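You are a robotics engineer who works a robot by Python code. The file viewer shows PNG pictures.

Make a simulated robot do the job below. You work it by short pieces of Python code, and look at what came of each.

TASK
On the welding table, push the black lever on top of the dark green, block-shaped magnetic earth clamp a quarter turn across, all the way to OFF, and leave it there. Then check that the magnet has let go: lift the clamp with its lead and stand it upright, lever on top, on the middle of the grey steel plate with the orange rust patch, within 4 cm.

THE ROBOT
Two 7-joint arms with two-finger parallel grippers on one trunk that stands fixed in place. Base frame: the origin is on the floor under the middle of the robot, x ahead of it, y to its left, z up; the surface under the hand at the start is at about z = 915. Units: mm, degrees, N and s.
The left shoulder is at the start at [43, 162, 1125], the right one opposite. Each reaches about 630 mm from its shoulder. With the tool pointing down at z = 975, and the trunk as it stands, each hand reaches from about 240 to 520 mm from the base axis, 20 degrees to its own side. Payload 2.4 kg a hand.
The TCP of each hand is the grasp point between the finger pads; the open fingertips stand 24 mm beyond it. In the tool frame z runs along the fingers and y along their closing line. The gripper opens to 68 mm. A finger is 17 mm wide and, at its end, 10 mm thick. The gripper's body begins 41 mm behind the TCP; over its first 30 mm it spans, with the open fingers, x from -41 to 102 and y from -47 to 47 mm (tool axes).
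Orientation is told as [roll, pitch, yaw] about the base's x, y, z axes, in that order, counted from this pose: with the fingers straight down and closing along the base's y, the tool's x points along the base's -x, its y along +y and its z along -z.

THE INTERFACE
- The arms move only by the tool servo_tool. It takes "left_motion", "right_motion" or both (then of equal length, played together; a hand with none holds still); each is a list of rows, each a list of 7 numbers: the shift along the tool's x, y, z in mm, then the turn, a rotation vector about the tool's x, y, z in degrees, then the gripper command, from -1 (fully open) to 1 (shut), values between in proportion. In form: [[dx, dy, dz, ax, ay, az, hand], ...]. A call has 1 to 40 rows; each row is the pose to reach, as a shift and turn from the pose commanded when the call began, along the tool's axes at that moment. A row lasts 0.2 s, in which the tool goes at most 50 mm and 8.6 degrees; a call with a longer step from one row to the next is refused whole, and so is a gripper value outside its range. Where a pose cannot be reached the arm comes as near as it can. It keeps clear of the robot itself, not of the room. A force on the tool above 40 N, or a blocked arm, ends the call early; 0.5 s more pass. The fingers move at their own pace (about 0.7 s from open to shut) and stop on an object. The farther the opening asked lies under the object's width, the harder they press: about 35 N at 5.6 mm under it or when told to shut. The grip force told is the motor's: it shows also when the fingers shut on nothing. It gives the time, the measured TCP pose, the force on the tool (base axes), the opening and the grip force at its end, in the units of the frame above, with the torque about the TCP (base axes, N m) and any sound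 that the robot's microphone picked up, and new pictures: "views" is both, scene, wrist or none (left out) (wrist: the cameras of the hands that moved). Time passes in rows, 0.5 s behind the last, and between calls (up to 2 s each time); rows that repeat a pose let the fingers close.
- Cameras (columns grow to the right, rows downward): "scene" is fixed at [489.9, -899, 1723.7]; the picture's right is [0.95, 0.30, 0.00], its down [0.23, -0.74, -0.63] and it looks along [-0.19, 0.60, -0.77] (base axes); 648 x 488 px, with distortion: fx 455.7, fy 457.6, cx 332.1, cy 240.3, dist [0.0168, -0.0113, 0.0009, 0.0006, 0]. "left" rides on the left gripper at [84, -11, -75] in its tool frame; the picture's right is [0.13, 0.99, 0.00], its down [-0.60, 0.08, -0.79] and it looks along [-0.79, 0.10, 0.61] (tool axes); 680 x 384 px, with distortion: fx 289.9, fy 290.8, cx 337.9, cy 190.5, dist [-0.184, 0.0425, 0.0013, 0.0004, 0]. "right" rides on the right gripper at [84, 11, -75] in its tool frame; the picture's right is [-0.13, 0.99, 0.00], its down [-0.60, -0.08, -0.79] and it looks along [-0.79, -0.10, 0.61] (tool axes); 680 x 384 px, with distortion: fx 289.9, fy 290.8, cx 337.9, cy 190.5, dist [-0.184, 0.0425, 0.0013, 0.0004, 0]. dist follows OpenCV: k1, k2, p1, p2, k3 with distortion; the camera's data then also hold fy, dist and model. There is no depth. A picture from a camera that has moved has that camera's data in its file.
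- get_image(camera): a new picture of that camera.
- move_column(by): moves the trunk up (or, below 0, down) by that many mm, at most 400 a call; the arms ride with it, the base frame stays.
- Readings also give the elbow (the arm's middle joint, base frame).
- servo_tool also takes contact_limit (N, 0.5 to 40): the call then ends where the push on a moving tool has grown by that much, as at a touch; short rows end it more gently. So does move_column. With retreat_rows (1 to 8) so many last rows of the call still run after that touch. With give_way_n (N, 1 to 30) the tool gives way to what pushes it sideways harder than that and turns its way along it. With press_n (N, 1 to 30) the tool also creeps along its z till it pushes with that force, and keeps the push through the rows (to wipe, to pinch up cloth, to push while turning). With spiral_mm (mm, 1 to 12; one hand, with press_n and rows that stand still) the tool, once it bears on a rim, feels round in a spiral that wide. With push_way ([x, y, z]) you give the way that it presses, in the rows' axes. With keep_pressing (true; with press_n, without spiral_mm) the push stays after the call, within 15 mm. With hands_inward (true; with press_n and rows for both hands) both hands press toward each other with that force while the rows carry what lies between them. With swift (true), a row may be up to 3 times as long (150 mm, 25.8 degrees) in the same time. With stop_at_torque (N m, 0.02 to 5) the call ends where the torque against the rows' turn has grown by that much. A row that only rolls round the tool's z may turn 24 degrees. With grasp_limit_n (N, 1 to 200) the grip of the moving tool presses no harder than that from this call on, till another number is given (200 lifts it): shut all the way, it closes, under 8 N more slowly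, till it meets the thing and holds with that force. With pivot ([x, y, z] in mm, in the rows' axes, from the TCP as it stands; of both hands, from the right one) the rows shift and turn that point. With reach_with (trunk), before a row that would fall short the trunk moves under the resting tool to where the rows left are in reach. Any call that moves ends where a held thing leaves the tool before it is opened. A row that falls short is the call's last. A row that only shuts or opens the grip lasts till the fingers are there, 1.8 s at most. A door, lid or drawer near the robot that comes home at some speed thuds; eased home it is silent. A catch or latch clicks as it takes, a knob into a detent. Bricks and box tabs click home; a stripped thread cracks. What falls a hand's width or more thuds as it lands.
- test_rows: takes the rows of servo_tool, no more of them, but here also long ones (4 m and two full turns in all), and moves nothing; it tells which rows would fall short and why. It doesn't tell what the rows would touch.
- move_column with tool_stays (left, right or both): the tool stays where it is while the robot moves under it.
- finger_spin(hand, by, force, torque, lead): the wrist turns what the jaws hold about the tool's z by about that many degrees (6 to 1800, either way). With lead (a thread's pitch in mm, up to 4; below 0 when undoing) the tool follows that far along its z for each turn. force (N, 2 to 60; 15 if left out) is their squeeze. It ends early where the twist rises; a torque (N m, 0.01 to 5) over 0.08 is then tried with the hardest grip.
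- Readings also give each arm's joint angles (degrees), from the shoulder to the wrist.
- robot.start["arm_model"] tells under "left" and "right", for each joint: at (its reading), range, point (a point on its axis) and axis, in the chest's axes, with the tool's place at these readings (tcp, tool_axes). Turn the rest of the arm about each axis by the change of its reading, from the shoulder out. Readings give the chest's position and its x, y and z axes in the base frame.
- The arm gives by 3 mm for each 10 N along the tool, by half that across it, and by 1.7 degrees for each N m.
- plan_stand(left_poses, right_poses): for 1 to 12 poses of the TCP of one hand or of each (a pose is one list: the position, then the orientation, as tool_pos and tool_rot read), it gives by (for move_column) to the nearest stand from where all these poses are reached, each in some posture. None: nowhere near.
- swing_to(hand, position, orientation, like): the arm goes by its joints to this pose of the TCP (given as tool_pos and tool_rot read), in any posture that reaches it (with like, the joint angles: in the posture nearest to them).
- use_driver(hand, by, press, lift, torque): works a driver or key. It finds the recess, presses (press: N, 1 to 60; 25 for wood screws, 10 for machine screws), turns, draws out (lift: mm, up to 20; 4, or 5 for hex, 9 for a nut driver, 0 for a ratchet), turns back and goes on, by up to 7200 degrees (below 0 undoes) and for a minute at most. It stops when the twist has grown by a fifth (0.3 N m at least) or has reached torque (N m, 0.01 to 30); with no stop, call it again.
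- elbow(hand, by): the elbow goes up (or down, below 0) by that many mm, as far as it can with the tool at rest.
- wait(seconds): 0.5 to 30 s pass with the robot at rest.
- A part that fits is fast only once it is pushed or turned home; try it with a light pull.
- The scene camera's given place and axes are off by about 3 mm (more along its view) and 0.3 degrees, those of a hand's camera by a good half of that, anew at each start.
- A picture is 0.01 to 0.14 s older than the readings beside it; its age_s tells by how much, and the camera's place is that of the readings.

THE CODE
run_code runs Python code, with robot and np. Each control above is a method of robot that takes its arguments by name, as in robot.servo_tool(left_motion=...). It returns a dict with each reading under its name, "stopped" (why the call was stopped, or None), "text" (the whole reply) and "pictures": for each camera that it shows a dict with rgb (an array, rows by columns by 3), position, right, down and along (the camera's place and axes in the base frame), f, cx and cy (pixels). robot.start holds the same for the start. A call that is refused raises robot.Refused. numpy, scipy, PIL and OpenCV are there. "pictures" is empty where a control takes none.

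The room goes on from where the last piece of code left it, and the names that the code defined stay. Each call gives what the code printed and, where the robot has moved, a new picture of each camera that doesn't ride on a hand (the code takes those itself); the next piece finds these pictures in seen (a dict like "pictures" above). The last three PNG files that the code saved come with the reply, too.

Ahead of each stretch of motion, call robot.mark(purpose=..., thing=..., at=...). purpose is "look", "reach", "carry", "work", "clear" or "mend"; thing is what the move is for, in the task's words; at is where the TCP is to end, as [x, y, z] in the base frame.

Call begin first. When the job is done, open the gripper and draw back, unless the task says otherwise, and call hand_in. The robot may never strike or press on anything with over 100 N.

Request:
begin()

```text
The code runs in /workdir/runs/start0.
clock: 0.0
left_tool_pos: [326.3, 37.2, 1183.6]
left_tool_rot: [0.0, 0.0, 0.0]
left_ft_force: [0.8, 0.6, 0.2]
left_moment: [-0.02, 0.03, 0.03]
left_grip_width: 67.8
left_finger_force: 0.1
left_joint angles: [125.1, 19.7, -75.9, 83.3, 117.6, -115.1, 73.5]
left_elbow: [241.4, 220.2, 1247.4]
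right_tool_pos: [264.2, -239.5, 1164.5]
right_tool_rot: [0.0, 0.0, 0.1]
right_ft_force: [-0.6, -0.3, -0.4]
right_moment: [-0.07, -0.02, -0.01]
right_grip_width: 67.8
right_finger_force: 0.0
right_joint angles: [152.6, 65.1, -106.5, 109.2, 125.4, -115.4, 48.7]
right_elbow: [114.0, -366.8, 1228.1]
trunk travel left (down, up): [-339.0, 510.0]
chest position: [28.0, -1.2, 1127.8]
chest axes: [[0.9954, 0.0003, -0.0962], [-0.0002, 1.0, 0.0014], [0.0962, -0.0014, 0.9954]]
at 0 s; pictures: scene
```

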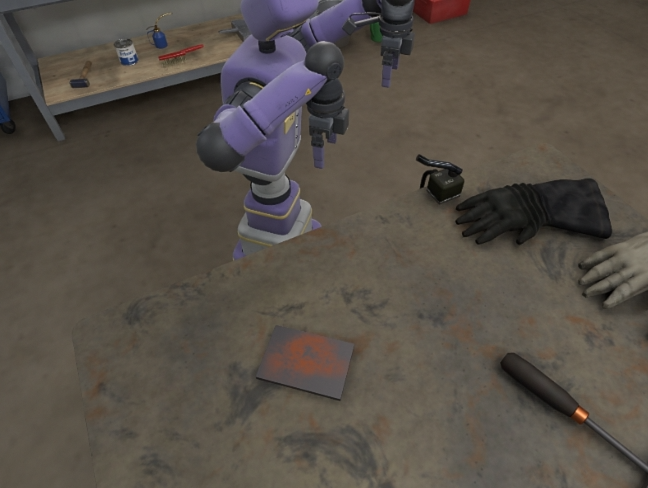

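```python
from PIL import Image
import cv2
print(robot.start.keys())
print(robot.start['text'])
P={}
for c in ['scene','left','right']:
    r=robot.get_image(camera=c)
    P[c]=r['pictures'][c]
    print({k:v for k,v in P[c].items() if k!='rgb'})
im=Image.fromarray(P['scene']['rgb'])
im.crop((400,135,500,225)).resize((1000,900),Image.BICUBIC).save('s.png')
Image.fromarray(P['left']['rgb']).resize((1360,768),Image.BICUBIC).save('l.png')
Image.fromarray(P['right']['rgb']).resize((1360,768),Image.BICUBIC).save('r.png')
print(robot.start['arm_model'])
```

```text
dict_keys(['stopped', 'text', 'clock', 'left_tool_pos', 'left_tool_rot', 'left_ft_force', 'left_moment', 'left_grip_width', 'left_finger_force', 'left_joint angles', 'left_elbow', 'right_tool_pos', 'right_tool_rot', 'right_ft_force', 'right_moment', 'right_grip_width', 'right_finger_force', 'right_joint angles', 'right_elbow', 'trunk travel left (down, up)', 'chest position', 'chest axes', 'pictures', 'arm_model'])
clock: 0.0
left_tool_pos: [326.3, 37.2, 1183.6]
left_tool_rot: [0.0, 0.0, 0.0]
left_ft_force: [0.8, 0.6, 0.2]
left_moment: [-0.02, 0.03, 0.03]
left_grip_width: 67.8
left_finger_force: 0.1
left_joint angles: [125.1, 19.7, -75.9, 83.3, 117.6, -115.1, 73.5]
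left_elbow: [241.4, 220.2, 1247.4]
right_tool_pos: [264.2, -239.5, 1164.5]
right_tool_rot: [0.0, 0.0, 0.1]
right_ft_force: [-0.6, -0.3, -0.4]
right_moment: [-0.07, -0.02, -0.01]
right_grip_width: 67.8
right_finger_force: 0.0
right_joint angles: [152.6, 65.1, -106.5, 109.2, 125.4, -115.4, 48.7]
right_elbow: [114.0, -366.8, 1228.1]
trunk travel left (down, up): [-339.0, 510.0]
chest position: [28.0, -1.2, 1127.8]
chest axes: [[0.9954, 0.0003, -0.0962], [-0.0002, 1.0, 0.0014], [0.0962, -0.0014, 0.9954]]
{'position': array([ 489.9, -899. , 1723.7]), 'right': array([0.9529, 0.3032, 0.    ]), 'down': array([ 0.2343, -0.7364, -0.6347]), 'along': array([-0.1924,  0.6048, -0.7728]), 'f': 455.7, 'cx': 332.1, 'cy': 240.3, 'fy': 457.6, 'dist': array([ 0.0168, -0.0113,  0.0009,  0.0006,  0.    ]), 'model': 'radial', 'age_s': 0.08}
{'position': array([ 242.4,   27. , 1259.2]), 'right': array([-0.1299,  0.9916,  0.0016]), 'down': array([0.6056, 0.078 , 0.7919]), 'along': array([ 0.7851,  0.1039, -0.6106]), 'f': 289.9, 'cx': 337.9, 'cy': 190.5, 'fy': 290.8, 'dist': array([-0.184 ,  0.0425,  0.0013,  0.0004,  0.    ]), 'model': 'radial', 'age_s': 0.038}
{'position': array([ 180. , -228.3, 1241.3]), 'right': array([ 0.1274,  0.9919, -0.0012]), 'down': array([ 0.6048, -0.0768,  0.7927]), 'along': array([ 0.7861, -0.1017, -0.6096]), 'f': 289.9, 'cx': 337.9, 'cy': 190.5, 'fy': 290.8, 'dist': array([-0.184 ,  0.0425,  0.0013,  0.0004,  0.    ]), 'model': 'radial', 'age_s': 0.045}
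{'left': {'at': [125.09, 19.72, -75.92, 83.34, 117.57, -115.13, 73.45], 'range': [[-66.0, 170.0], [-23.0, 147.0], [-147.0, 147.0], [2.0, 144.0], [-164.0, 164.0], [-115.0, 115.0], [-172.0, 172.0]], 'point': [[15.1, 102.7, -0.1], [15.1, 163.8, -0.2], [70.2, 188.1, 38.8], [202.1, 220.8, 140.1], [236.9, 171.1, 184.8], [269.0, 40.9, 252.3], [274.5, 40.8, 197.6]], 'axis': [[-0.0001, -1.0, 0.0014], [-0.5785, 0.0012, 0.8157], [-0.7679, -0.3382, -0.544], [0.628, -0.2301, -0.7434], [-0.2144, 0.8672, -0.4495], [-0.9538, -0.285, -0.095], [-0.0996, 0.0015, 0.995]], 'slides': [False, False, False, False, False, False, False], 'tcp': [285.6, 40.6, 87.1], 'tool_axes': [[-0.995, -0.0002, -0.0996], [0.0, 1.0, -0.0015], [0.0996, -0.0015, -0.995]]}, 'right': {'at': [152.61, 65.06, -106.49, 109.16, 125.37, -115.43, 48.68], 'range': [[-66.0, 170.0], [-23.0, 147.0], [-147.0, 147.0], [2.0, 144.0], [-164.0, 164.0], [-115.0, 115.0], [-172.0, 172.0]], 'point': [[15.1, -99.5, 0.1], [15.1, -160.7, 0.2], [28.9, -225.7, 27.2], [78.1, -366.8, 107.2], [127.3, -337.7, 156.2], [209.9, -235.6, 229.0], [215.4, -235.8, 174.2]], 'axis': [[-0.0001, -1.0, 0.0014], [0.8899, -0.0007, -0.4562], [0.1923, -0.9062, 0.3765], [-0.7359, 0.1207, 0.6663], [0.5502, 0.6802, 0.4844], [0.7478, -0.6595, 0.0766], [0.0993, -0.0029, -0.9951]], 'slides': [False, False, False, False, False, False, False], 'tcp': [226.4, -236.1, 63.8], 'tool_axes': [[-0.9951, -0.0011, -0.0993], [-0.0008, 1.0, -0.003], [0.0993, -0.0029, -0.9951]]}}
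at 0 s; pictures: s.png, l.png, r.png
```

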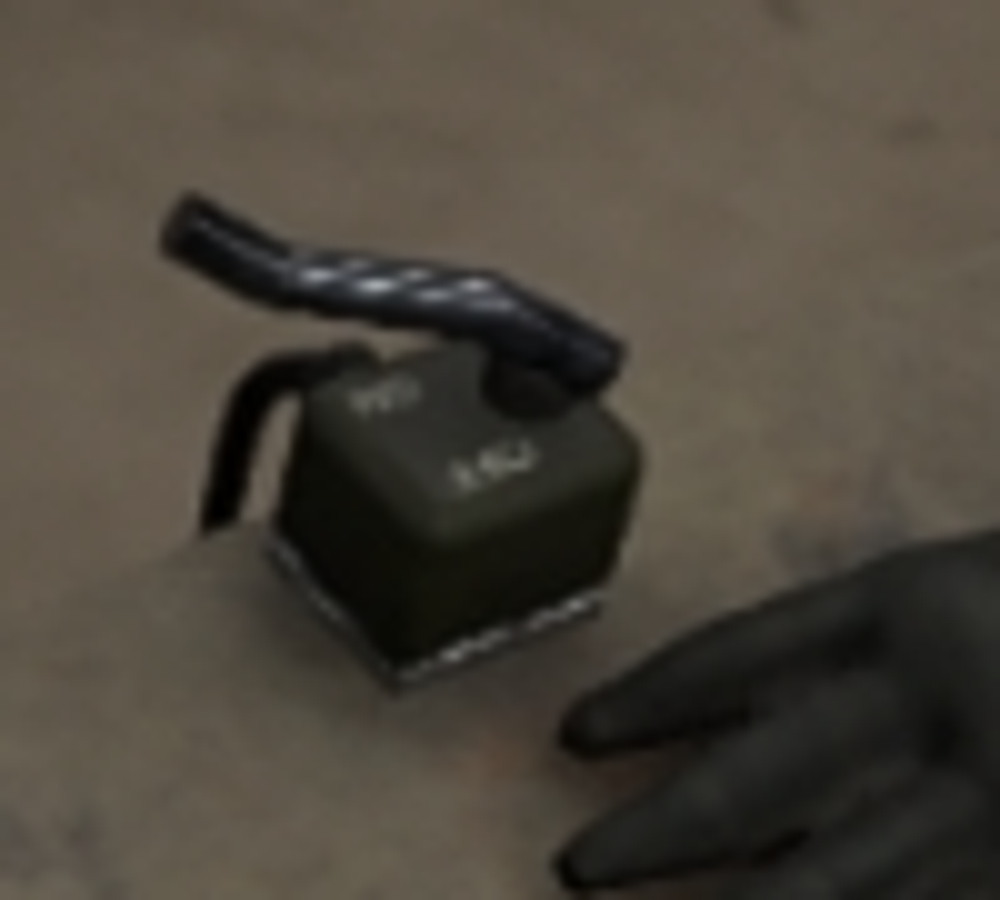

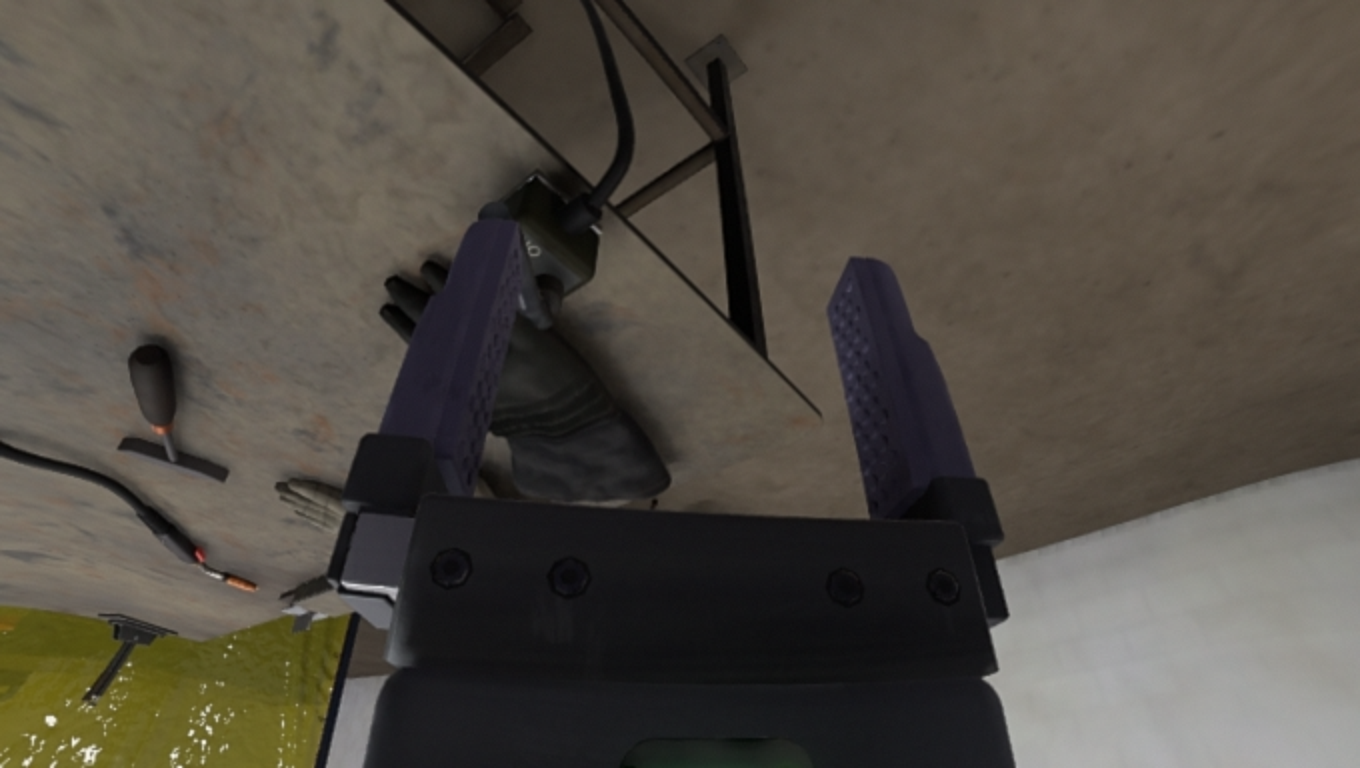

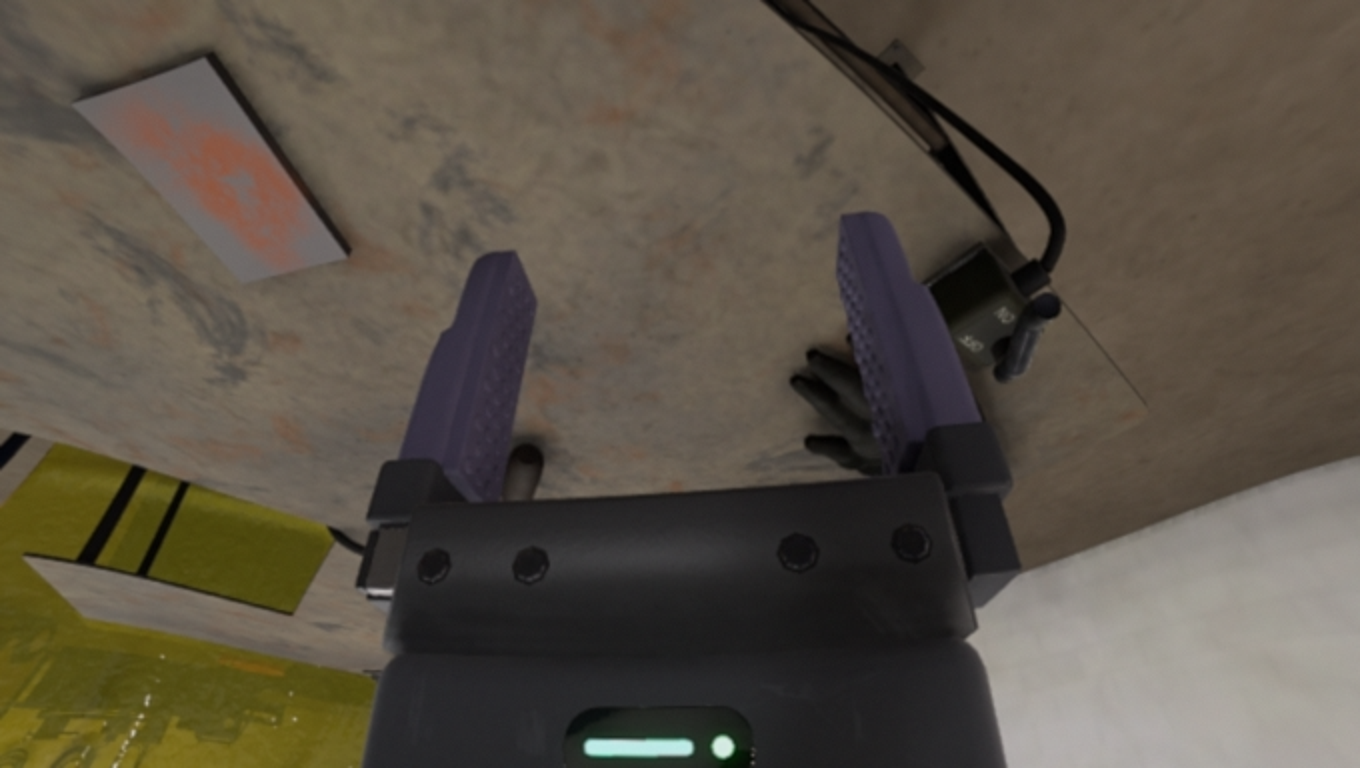

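```python
from PIL import ImageDraw
from scipy.spatial.transform import Rotation as Rot
def grab(c,n=6):
    ims=[]
    for i in range(n):
        p=robot.get_image(camera=c)['pictures'][c]; ims.append(p['rgb'].astype(float))
    p=dict(p); p['rgb']=np.mean(ims,0); return p
def K(p): return np.array([[p['f'],0,p['cx']],[0,p['fy'],p['cy']],[0,0,1.]])
def RC(p): return np.array([p['right'],p['down'],p['along']],float)
def ray(p,uv):
    x=cv2.undistortPointsIter(np.array([[uv]],float),K(p),np.array(p['dist'],float),None,None,(cv2.TERM_CRITERIA_COUNT|cv2.TERM_CRITERIA_EPS,100,1e-9))[0,0]
    d=RC(p).T@np.array([x[0],x[1],1.]); return d/np.linalg.norm(d)
def onz(p,uv,z):
    d=ray(p,uv); o=np.array(p['position']); return o+d*(z-o[2])/d[2]
def proj(p,X):
    X=np.atleast_2d(np.array(X,float)); Xc=(X-np.array(p['position']))@RC(p).T
    return cv2.projectPoints(Xc,np.zeros(3),np.zeros(3),K(p),np.array(p['dist'],float))[0][:,0]
def tri(obs):
    A=np.zeros((3,3));b=np.zeros(3)
    for p,uv in obs:
        d=ray(p,uv);M=np.eye(3)-np.outer(d,d);A+=M;b+=M@np.array(p['position'])
    X=np.linalg.solve(A,b)
    return X,[np.round(proj(p,X)[0]-uv,1) for p,uv in obs]
def zoom(p,box,s,name,gam=0.6,pts=None,lines=None,grid=10):
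    a=np.clip(p['rgb']/255.,0,1)**gam*255
    im=Image.fromarray(a.astype(np.uint8)).crop(box).resize(((box[2]-box[0])*s,(box[3]-box[1])*s),Image.BICUBIC)
    d=ImageDraw.Draw(im)
    f=lambda u,v:((u-box[0]+.5)*s,(v-box[1]+.5)*s)
    for u in range(-(-box[0]//grid)*grid,box[2],grid):
        x,_=f(u,0); d.line([x,0,x,8],fill='yellow'); d.text((x+2,8),str(u),fill='yellow')
    for v in range(-(-box[1]//grid)*grid,box[3],grid):
        _,y=f(0,v); d.line([0,y,8,y],fill='yellow'); d.text((10,y-4),str(v),fill='yellow')
    if pts is not None:
        for u,v in proj(p,pts):
            x,y=f(u,v); d.ellipse([x-3,y-3,x+3,y+3],outline='red')
    if lines is not None:
        for L in lines:
            q=proj(p,L); d.line([f(*t) for t in q],fill='cyan')
    im.save(name)
P0={c:grab(c) for c in ['scene','left','right']}
zoom(P0['scene'],(405,145,485,215),12,'s.png')
zoom(P0['left'],(230,75,330,175),10,'l.png')
zoom(P0['right'],(450,105,550,205),10,'r.png')
```

```text
at 0 s; pictures: s.png, l.png, r.png
```

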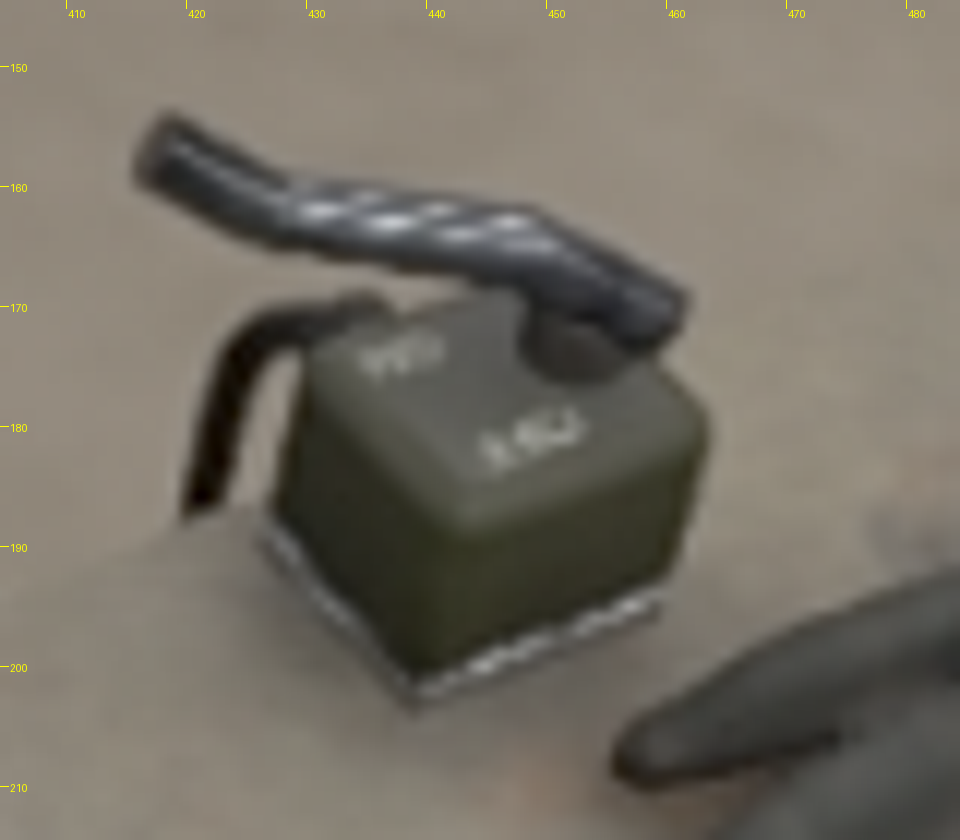

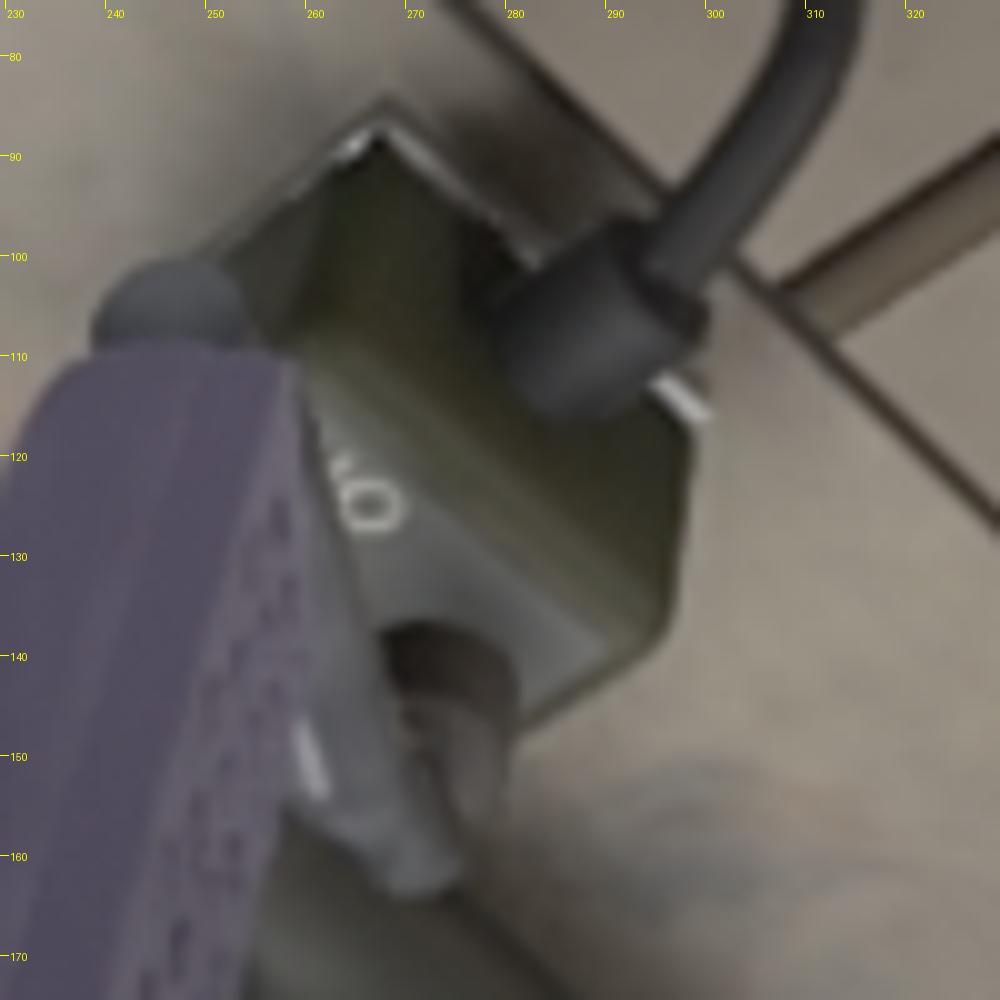

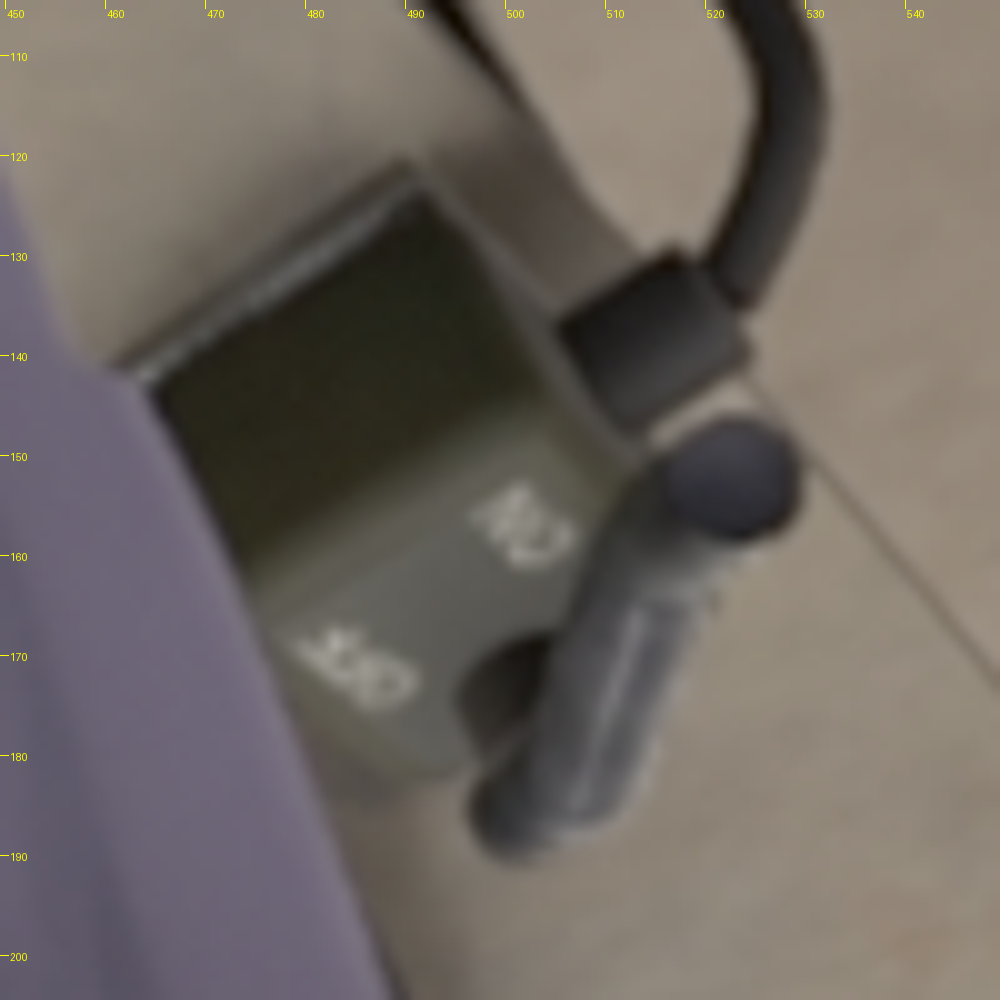

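```python
np.set_printoptions(precision=1,suppress=True)
S,L,R=P0['scene'],P0['left'],P0['right']
for n,o in dict(corner=[(S,(426,189.5)),(L,(268,84.5)),(R,(490,120.3))],
 tip=[(S,(417,157)),(L,(246.5,107.5)),(R,(523,152.5))],
 tail=[(S,(460,171)),(L,(271,160)),(R,(501,186))],
 O=[(S,(440,173.5)),(L,(266.5,125)),(R,(503.5,158.5))],
 OFF=[(S,(448.7,180.7)),(R,(485,171))],
 hub=[(S,(452.5,173)),(L,(274,143)),(R,(502,175))],
 c2=[(S,(439,203.8)),(R,(460,140.5))],
 gland=[(L,(296,102)),(R,(521,134))],
 bend1=[(S,(428,162)),(R,(515,160))],
 bend2=[(S,(448,165)),(R,(507,182)),(L,(263,154))],
 ).items(): print(n,*tri(o))
for uv in [(426,189.5),(439,203.8),(460,195.5)]: print(onz(S,uv,915))
print(onz(L,(301,114),915))
zoom(S,(245,315,365,410),8,'s.png',gam=1)
zoom(R,(25,15,190,150),6,'r.png',gam=1)
zoom(S,(0,0,648,488),2,'l.png',gam=.8,grid=50)
```

```text
corner [463.5 -37.9 914.9] [array([-0.4,  0.3]), array([ 0.6, -0.7]), array([-0. ,  1.4])]
tip [ 427.4  -42.1 1015.8] [array([-0.1, -0.2]), array([ 0.7, -1.2]), array([-0.8,  1.1])]
tail [532.8 -25.7 986.3] [array([ 0.1, -0.1]), array([ 0.4, -2.2]), array([-0.2,  1.8])]
O [487.7 -31.2 970.5] [array([-0.3,  0. ]), array([ 1. , -0.9]), array([-0.7,  1.4])]
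OFF [512.  -50.4 969.5] [array([-0.2,  0.4]), array([0.6, 0.5])]
hub [517.2 -23.8 973.7] [array([0.1, 0. ]), array([-0.3,  0.2]), array([ 0.3, -0.3])]
c2 [503.  -74.9 911.6] [array([-0.3,  0.5]), array([0.7, 0.6])]
gland [469.    2.5 941.2] [array([ 0.4, -1.1]), array([-0.2,  1. ])]
bend1 [ 454.8  -35.7 1001.3] [array([-0.1,  0.2]), array([0.3, 0.2])]
bend2 [ 502.7  -32.2 1003.1] [array([ 0.5, -0.3]), array([-0.2,  2.4]), array([ 0.2, -3.6])]
[464.3 -36.7 915. ]
[503.5 -76.5 915. ]
[548.7 -32.2 915. ]
[510.1   8.  915. ]
at 0 s; pictures: s.png, r.png, l.png
```

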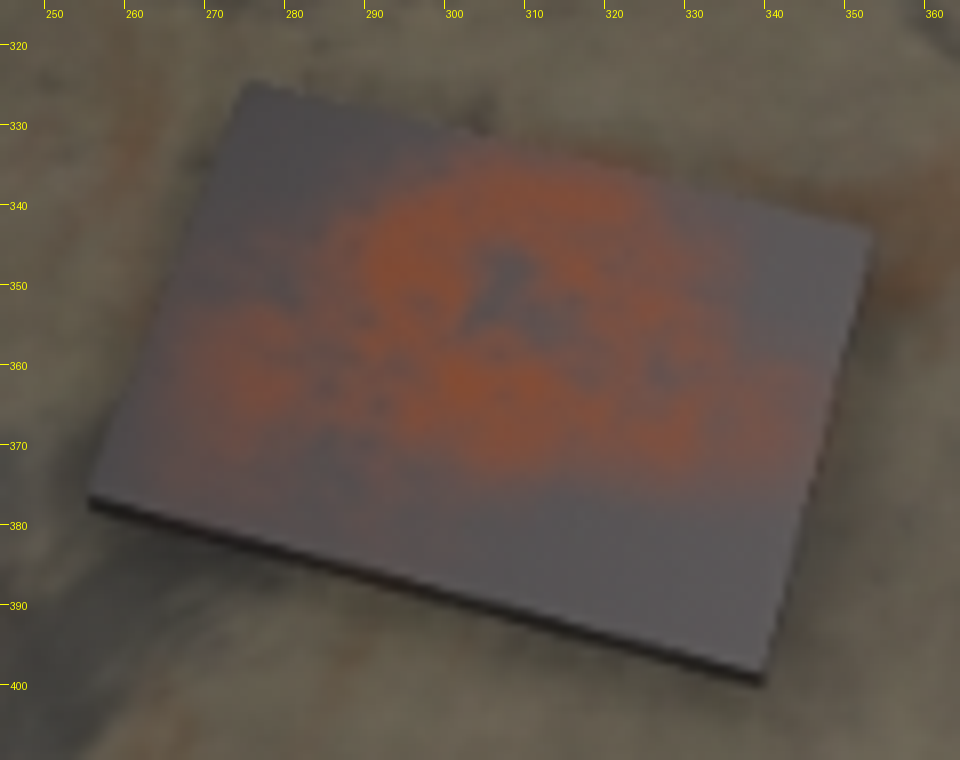

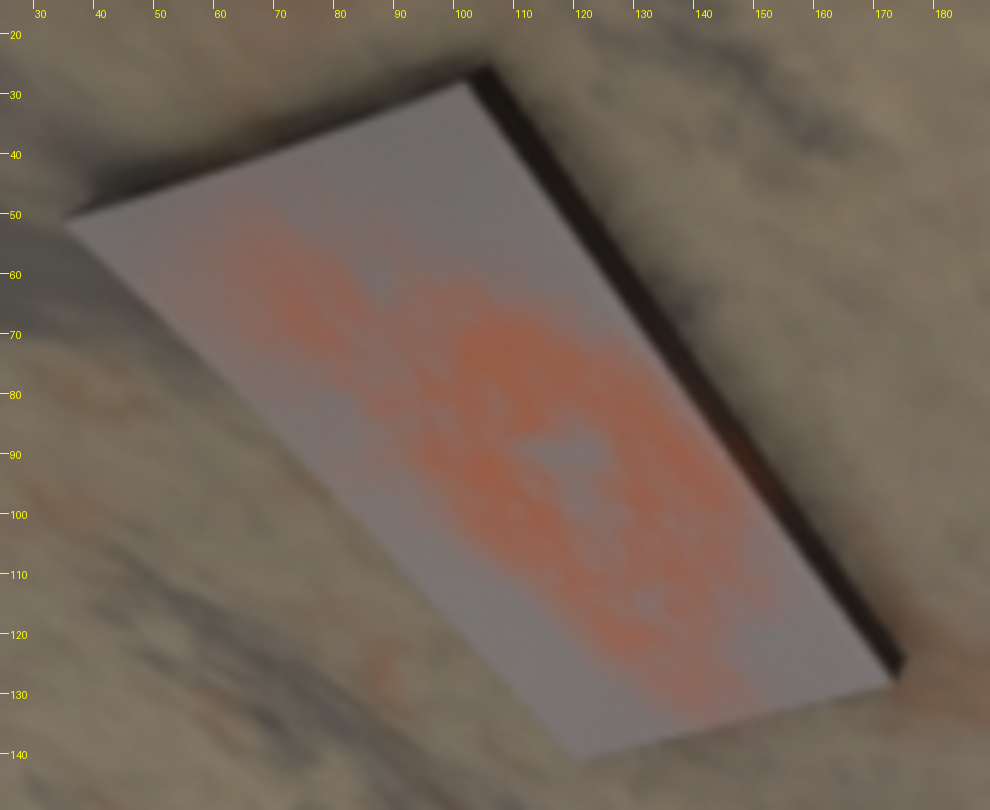

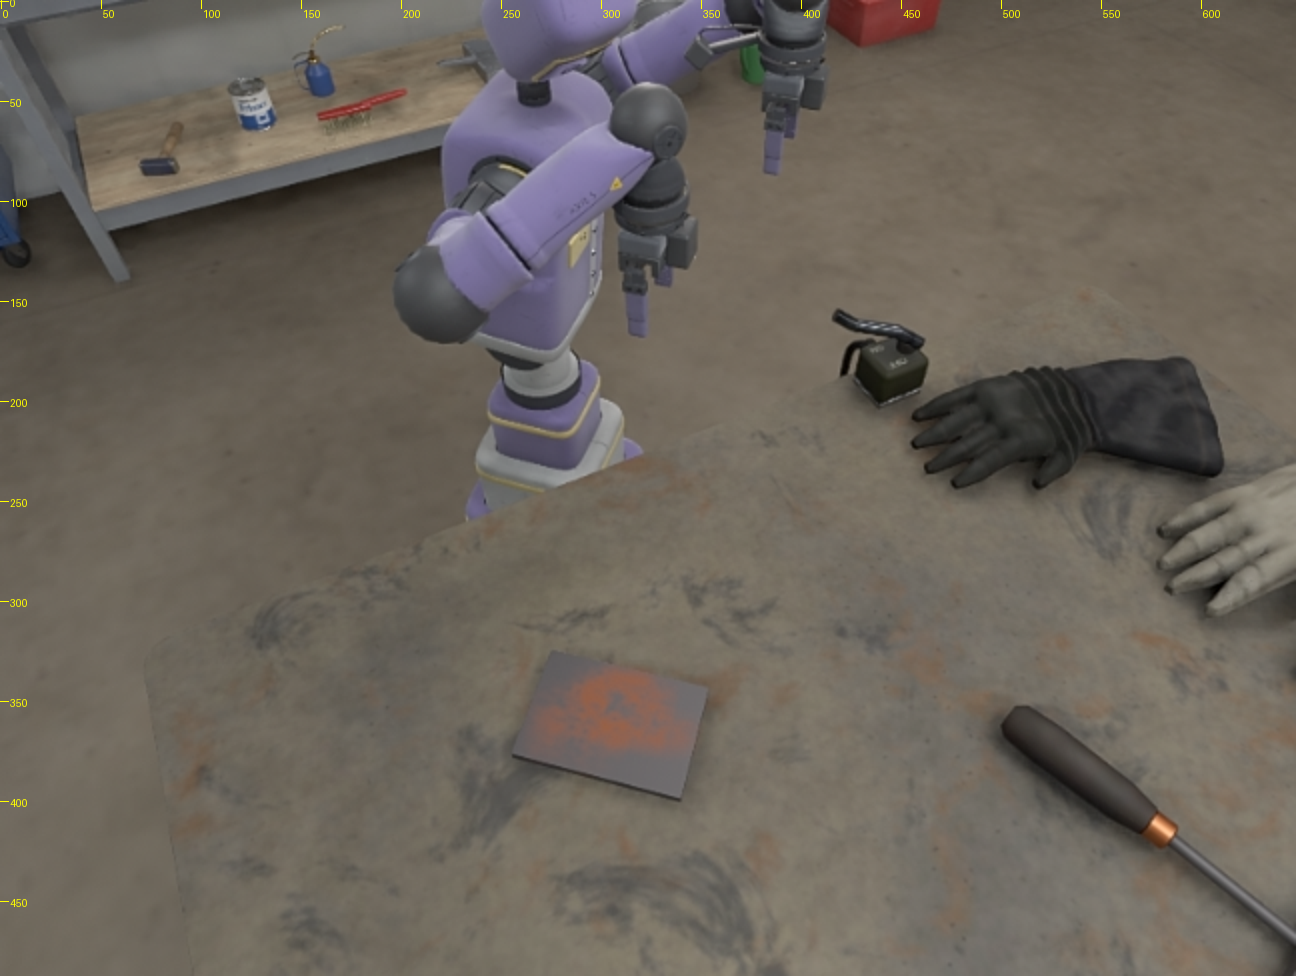

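```python
pc=[]
for a,b in [((275.3,324.5),(102,27.7)),((255.5,376),(34.5,51)),((340,398.5),(121,141.5)),((353.7,343.5),(174,128.3))]:
    X,e=tri([(S,a),(R,b)]);print(X,e,onz(S,a,921),onz(R,b,921));pc.append(X)
print(np.mean(pc,0))
def Rm(rpy): return Rot.from_euler('xyz',rpy,degrees=True).as_matrix()@np.diag([-1.,1,-1])
print(Rm([0,-30,-45]).round(2))
for ps in [[[462,-10,1010,0,0,-45]],[[515,-85,1010,0,0,0]],[[515,-85,1010,0,-10,0]],[[506,-34,955,0,-30,-45]],[[506,-34,955,0,-20,-45]],[[506,-34,975,0,0,-45]],[[480,-8,1030,0,-30,-45]],[[360,-500,961,0,-30,-45]]]:
    try: print(ps,robot.plan_stand(right_poses=ps)['text'])
    except Exception as e: print(e)
```

```text
[ 248.2 -511.8  925.2] [array([-0.5,  0. ]), array([0.9, 0.7])] [ 248.  -509.4  921. ] [ 248.1 -516.   921. ]
[ 254.2 -620.4  926.7] [array([-0.5, -0. ]), array([1. , 0.6])] [ 253.4 -618.1  921. ] [ 254.7 -628.   921. ]
[ 413.3 -612.5  925.9] [array([-0.,  0.]), array([-0.,  0.])] [ 412.8 -610.7  921. ] [ 416.9 -618.5  921. ]
[ 407.4 -503.4  924.7] [array([0., 0.]), array([-0., -0.])] [ 407.  -501.6  921. ] [ 410.1 -506.6  921. ]
[ 330.8 -562.   925.6]
[[-0.6  0.7  0.3]
 [ 0.6  0.7 -0.3]
 [-0.5 -0.  -0.9]]
[[462, -10, 1010, 0, 0, -45]] by: None
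[[515, -85, 1010, 0, 0, 0]] by: None
[[515, -85, 1010, 0, -10, 0]] by: None
[[506, -34, 955, 0, -30, -45]] by: -100.0
[[506, -34, 955, 0, -20, -45]] by: None
[[506, -34, 975, 0, 0, -45]] by: None
[[480, -8, 1030, 0, -30, -45]] by: 0.0
[[360, -500, 961, 0, -30, -45]] by: 0.0
at 0 s; pictures: scene
```

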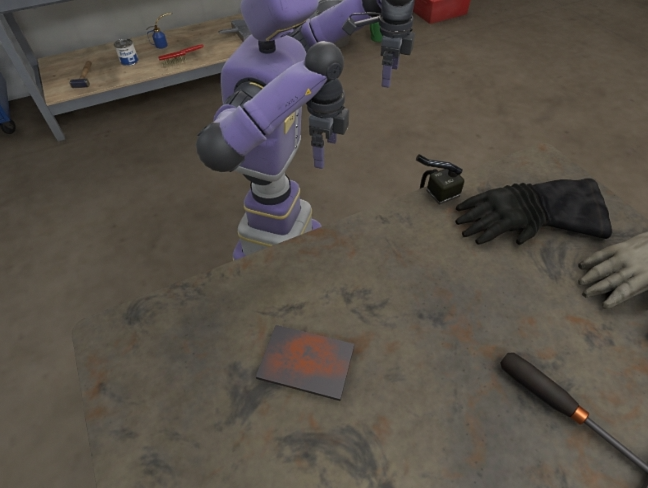

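```python
from scipy.spatial.transform import Slerp
cmd={h:(np.array(robot.start[h+'_tool_pos'],float),Rm(robot.start[h+'_tool_rot'])) for h in ['left','right']}
def rpy(M): return Rot.from_matrix(M@np.diag([-1.,1,-1])).as_euler('xyz',degrees=True)
def rows(h,poses):
    p0,R0=cmd[h];out=[]
    for p,M,g in poses:
        out.append([*map(float,R0.T@(np.array(p)-p0)),*map(float,Rot.from_matrix(R0.T@M).as_rotvec(degrees=True)),float(g)])
    return out
for th in [25,30,33,36,40]:
    print(th,robot.plan_stand(right_poses=[[502,-30,957,0,-th,-45]])['text'])
Lp=([290,190,1170],Rm([0,-5,-25]),-1)
for th in [30,35]:
    rp=[([410,-20,1080],Rm([0,-15,0]),-1),([447,0,1010],Rm([0,-15,0]),1),([462,-60,1010],Rm([0,-15,0]),1),([512,-78,1010],Rm([0,-15,0]),1),([480,-70,1050],Rm([0,-15,0]),1),([484,-12,1010],Rm([0,-th,-45]),-1),([502,-30,957],Rm([0,-th,-45]),-1),([510,-30,957],Rm([0,-th,-45]),-1),([520,-30,957],Rm([0,-th,-45]),-1),([502,-30,1000],Rm([0,-th,-45]),-1),([420,-300,1020],Rm([0,-th,-45]),-1),([327,-558,966],Rm([0,-th,-45]),-1)]
    print(robot.test_rows(right_motion=rows('right',rp),left_motion=rows('left',[Lp]*len(rp)))['text'])
```

```text
25 by: None
30 by: -100.0
33 by: None
36 by: None
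40 by: 0.0
every row is in reach
every row is in reach
at 0 s; pictures: scene
```

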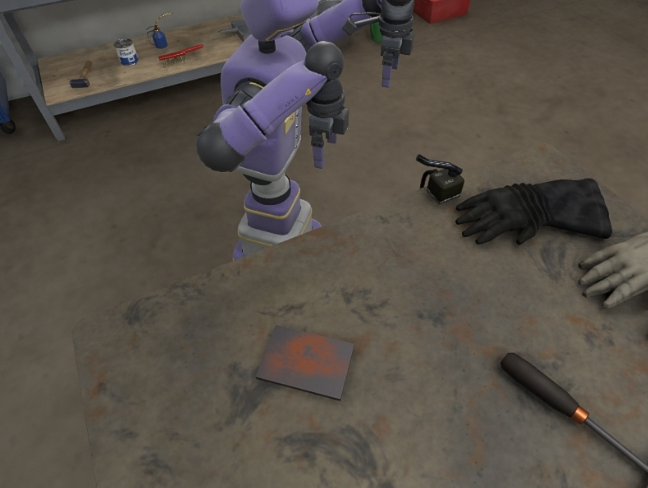

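```python
pre=[([410,-20,1080],Rm([0,-15,0]),-1)]
for th in [20,30]:
  for x in [502,520,535,550,580]:
    rp=pre+[([x,-30,957],Rm([0,-th,-45]),-1)]
    print(th,x,robot.test_rows(right_motion=rows('right',rp),left_motion=rows('left',[Lp]*len(rp)))['text'])
for th in [0,8,15]:
  for x in [512,530,550]:
    rp=pre+[([x,-78,1010],Rm([0,-th,0]),-1)]
    print(th,x,robot.test_rows(right_motion=rows('right',rp),left_motion=rows('left',[Lp]*len(rp)))['text'])
rp=pre+[([447,0,1010],Rm([0,-15,0]),1),([502,-30,957],Rm([0,-30,-45]),-1),([502,-30,1010],Rm([0,-30,-45]),-1)]
print(robot.test_rows(right_motion=rows('right',rp)))
```

```text
20 502 every row is in reach
20 520 right hand would fall short: row 2 (row 2: the arm is stretched; short by 8.0 mm and 2.0 degrees; the last pose is in reach with the trunk moved by -50.0 mm; with reach_with the robot looks for a place from which the rows are in reach)
20 535 right hand would fall short: row 2 (row 2: the arm is stretched; short by 26.0 mm and 7.0 degrees; no clear posture reaches the last pose from here; it does with the tool turned by [20.0, -20.0, 10.0] degrees about the base axes; with reach_with the robot looks for a place from which the rows are in reach)
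20 550 right hand would fall short: row 2 (row 2: the arm is stretched; short by 42.0 mm and 11.0 degrees; no clear posture reaches the last pose from here; it does with the tool turned by [20.0, -20.0, 10.0] degrees about the base axes; with reach_with the robot looks for a place from which the rows are in reach)
20 580 right hand would fall short: row 2 (row 2: the arm is stretched; short by 74.0 mm and 16.0 degrees; no clear posture reaches the last pose from here; with reach_with the robot looks for a place from which the rows are in reach)
30 502 every row is in reach
30 520 every row is in reach
30 535 right hand would fall short: row 2 (row 2: the arm is stretched; short by 13.0 mm and 3.0 degrees; no clear posture reaches the last pose from here; it does with the tool turned by [18.0, -18.0, 15.0] degrees about the base axes; with reach_with the robot looks for a place from which the rows are in reach)
30 550 right hand would fall short: row 2 (row 2: the arm is stretched; short by 29.0 mm and 7.0 degrees; no clear posture reaches the last pose from here; it does with the tool turned by [18.0, -18.0, 15.0] degrees about the base axes; with reach_with the robot looks for a place from which the rows are in reach)
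30 580 right hand would fall short: row 2 (row 2: the arm is stretched; short by 63.0 mm and 14.0 degrees; no clear posture reaches the last pose from here; with reach_with the robot looks for a place from which the rows are in reach)
0 512 right hand would fall short: row 2 (row 2: the arm is stretched; short by 16.0 mm and 2.0 degrees; no clear posture reaches the last pose from here; it does with the tool turned by [21.0, -21.0, 0.0] degrees about the base axes; with reach_with the robot looks for a place from which the rows are in reach)
0 530 right hand would fall short: row 2 (row 2: the arm is stretched; short by 35.0 mm and 3.0 degrees; no clear posture reaches the last pose from here; it does with the tool turned by [21.0, -21.0, 0.0] degrees about the base axes; with reach_with the robot looks for a place from which the rows are in reach)
0 550 right hand would fall short: row 2 (row 2: the arm is stretched; short by 56.0 mm and 5.0 degrees; no clear posture reaches the last pose from here; with reach_with the robot looks for a place from which the rows are in reach)
8 512 every row is in reach
8 530 right hand would fall short: row 2 (row 2: the arm is stretched; short by 13.0 mm and 1.0 degrees; no clear posture reaches the last pose from here; it does with the tool turned by [21.0, -21.0, 3.0] degrees about the base axes; with reach_with the robot looks for a place from which the rows are in reach)
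8 550 right hand would fall short: row 2 (row 2: the arm is stretched; short by 37.0 mm and 2.0 degrees; no clear posture reaches the last pose from here; it does with the tool turned by [21.0, -21.0, 3.0] degrees about the base axes; with reach_with the robot looks for a place from which the rows are in reach)
15 512 every row is in reach
15 530 every row is in reach
15 550 right hand would fall short: row 2 (row 2: the arm is stretched; short by 13.0 mm and 0.0 degrees; no clear posture reaches the last pose from here; it does with the tool turned by [20.0, -21.0, 6.0] degrees about the base axes; with reach_with the robot looks for a place from which the rows are in reach)
{'stopped': None, 'text': 'right hand would fall short: row 1 (row 1: the arm would meet the other arm; short by 20.0 mm and 1.0 degrees; another posture of the arm reaches the last pose; with reach_with the robot looks for a place from which the rows are in reach)', 'right hand would fall short': 'row 1 (row 1: the arm would meet the other arm; short by 20.0 mm and 1.0 degrees; another posture of the arm reaches the last pose; with reach_with the robot looks for a place from which the rows are in reach)', 'pictures': {}}
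at 0 s; pictures: scene
```

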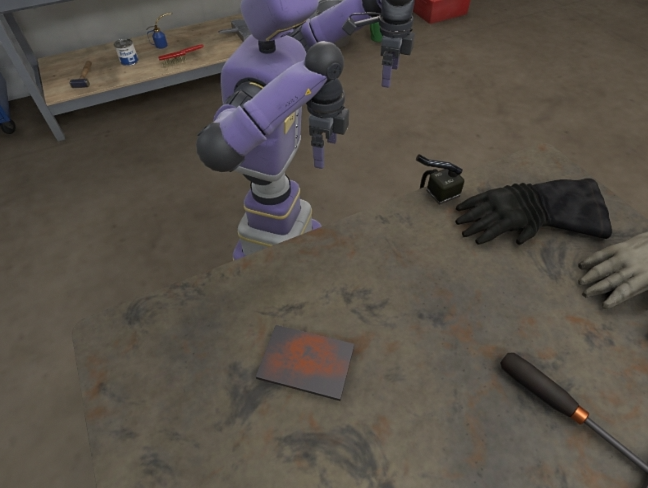

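```python
from scipy.interpolate import CubicSpline, PchipInterpolator
def ease(t): return 0.5-0.5*np.cos(np.pi*np.clip(t,0,1))
def slerp(A,B,s): return A@Rot.from_rotvec(Rot.from_matrix(A.T@B).as_rotvec()*s).as_matrix()
def bez(pts,s):
    pts=[np.array(p,float) for p in pts]
    while len(pts)>1: pts=[a*(1-s)+b*s for a,b in zip(pts,pts[1:])]
    return pts[0]
def go(right=None,left=None,**kw):
    a={}
    if right: a['right_motion']=rows('right',right)
    if left: a['left_motion']=rows('left',left)
    t=robot.test_rows(**a)['text']
    if 'every row' not in t: raise Exception(t)
    r=robot.servo_tool(**a,**kw)
    for h,ps in (('right',right),('left',left)):
        if ps:
            cmd[h]=(np.array(ps[-1][0],float),ps[-1][1]) if not r['stopped'] else (np.array(r[h+'_tool_pos'],float),Rm(r[h+'_tool_rot']))
    print(r['text']); return r
Rp=Rm([0,-13,0]); RL=Rm([0,-3,-35])
n=14
rp=[];lp=[]
for i in range(1,n+1):
    s=ease(i/n); sl=ease(i/9)
    rp.append((bez([cmd['right'][0],[400,-110,1110],[448,-2,1078]],s),slerp(cmd['right'][1],Rp,s),-1 if i<4 else 1))
    lp.append((bez([cmd['left'][0],[300,200,1165]],sl),slerp(cmd['left'][1],RL,sl),-1))
robot.mark(purpose='reach',thing='black lever of the earth clamp',at=[448,-2,1078])
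r=go(rp,lp)
P1={c:grab(c) for c in ['scene','left','right']}
zoom(P1['right'],(0,0,680,384),2,'r0.png',grid=50)
zoom(P1['left'],(0,0,680,384),2,'l.png',grid=50)
zoom(P1['right'],(230,10,400,150),7,'r.png')
```

```text
clock: 3.7
left_tool_pos: [296.6, 202.3, 1164.7]
left_tool_rot: [-0.1, -3.1, -34.8]
left_ft_force: [0.1, 0.3, -0.3]
left_moment: [-0.02, 0.0, 0.05]
left_grip_width: 67.8
left_finger_force: 0.0
left_joint angles: [139.5, 57.6, -94.6, 105.3, 122.0, -111.3, 18.8]
left_elbow: [152.9, 348.6, 1228.1]
right_tool_pos: [449.4, 0.3, 1080.2]
right_tool_rot: [0.0, -12.7, 0.1]
right_ft_force: [0.7, 0.2, 0.5]
right_moment: [0.01, -0.01, -0.02]
right_grip_width: 0.3
right_finger_force: 24.1
right_joint angles: [123.9, 7.0, -108.6, 65.7, 111.2, -81.8, 54.6]
right_elbow: [255.3, -168.3, 1233.3]
left joints allow a turn about the tool's z of: [10.0, -160.0]
right joints allow a turn about the tool's z of: [130.0, -220.0]
trunk travel left (down, up): [-339.0, 510.0]
chest position: [27.8, 1.9, 1125.8]
chest axes: [[0.9953, -0.0001, -0.0969], [0.0, 1.0, -0.0015], [0.0969, 0.0015, 0.9953]]
at 4 s; pictures: scene, r0.png, l.png, r.png
```

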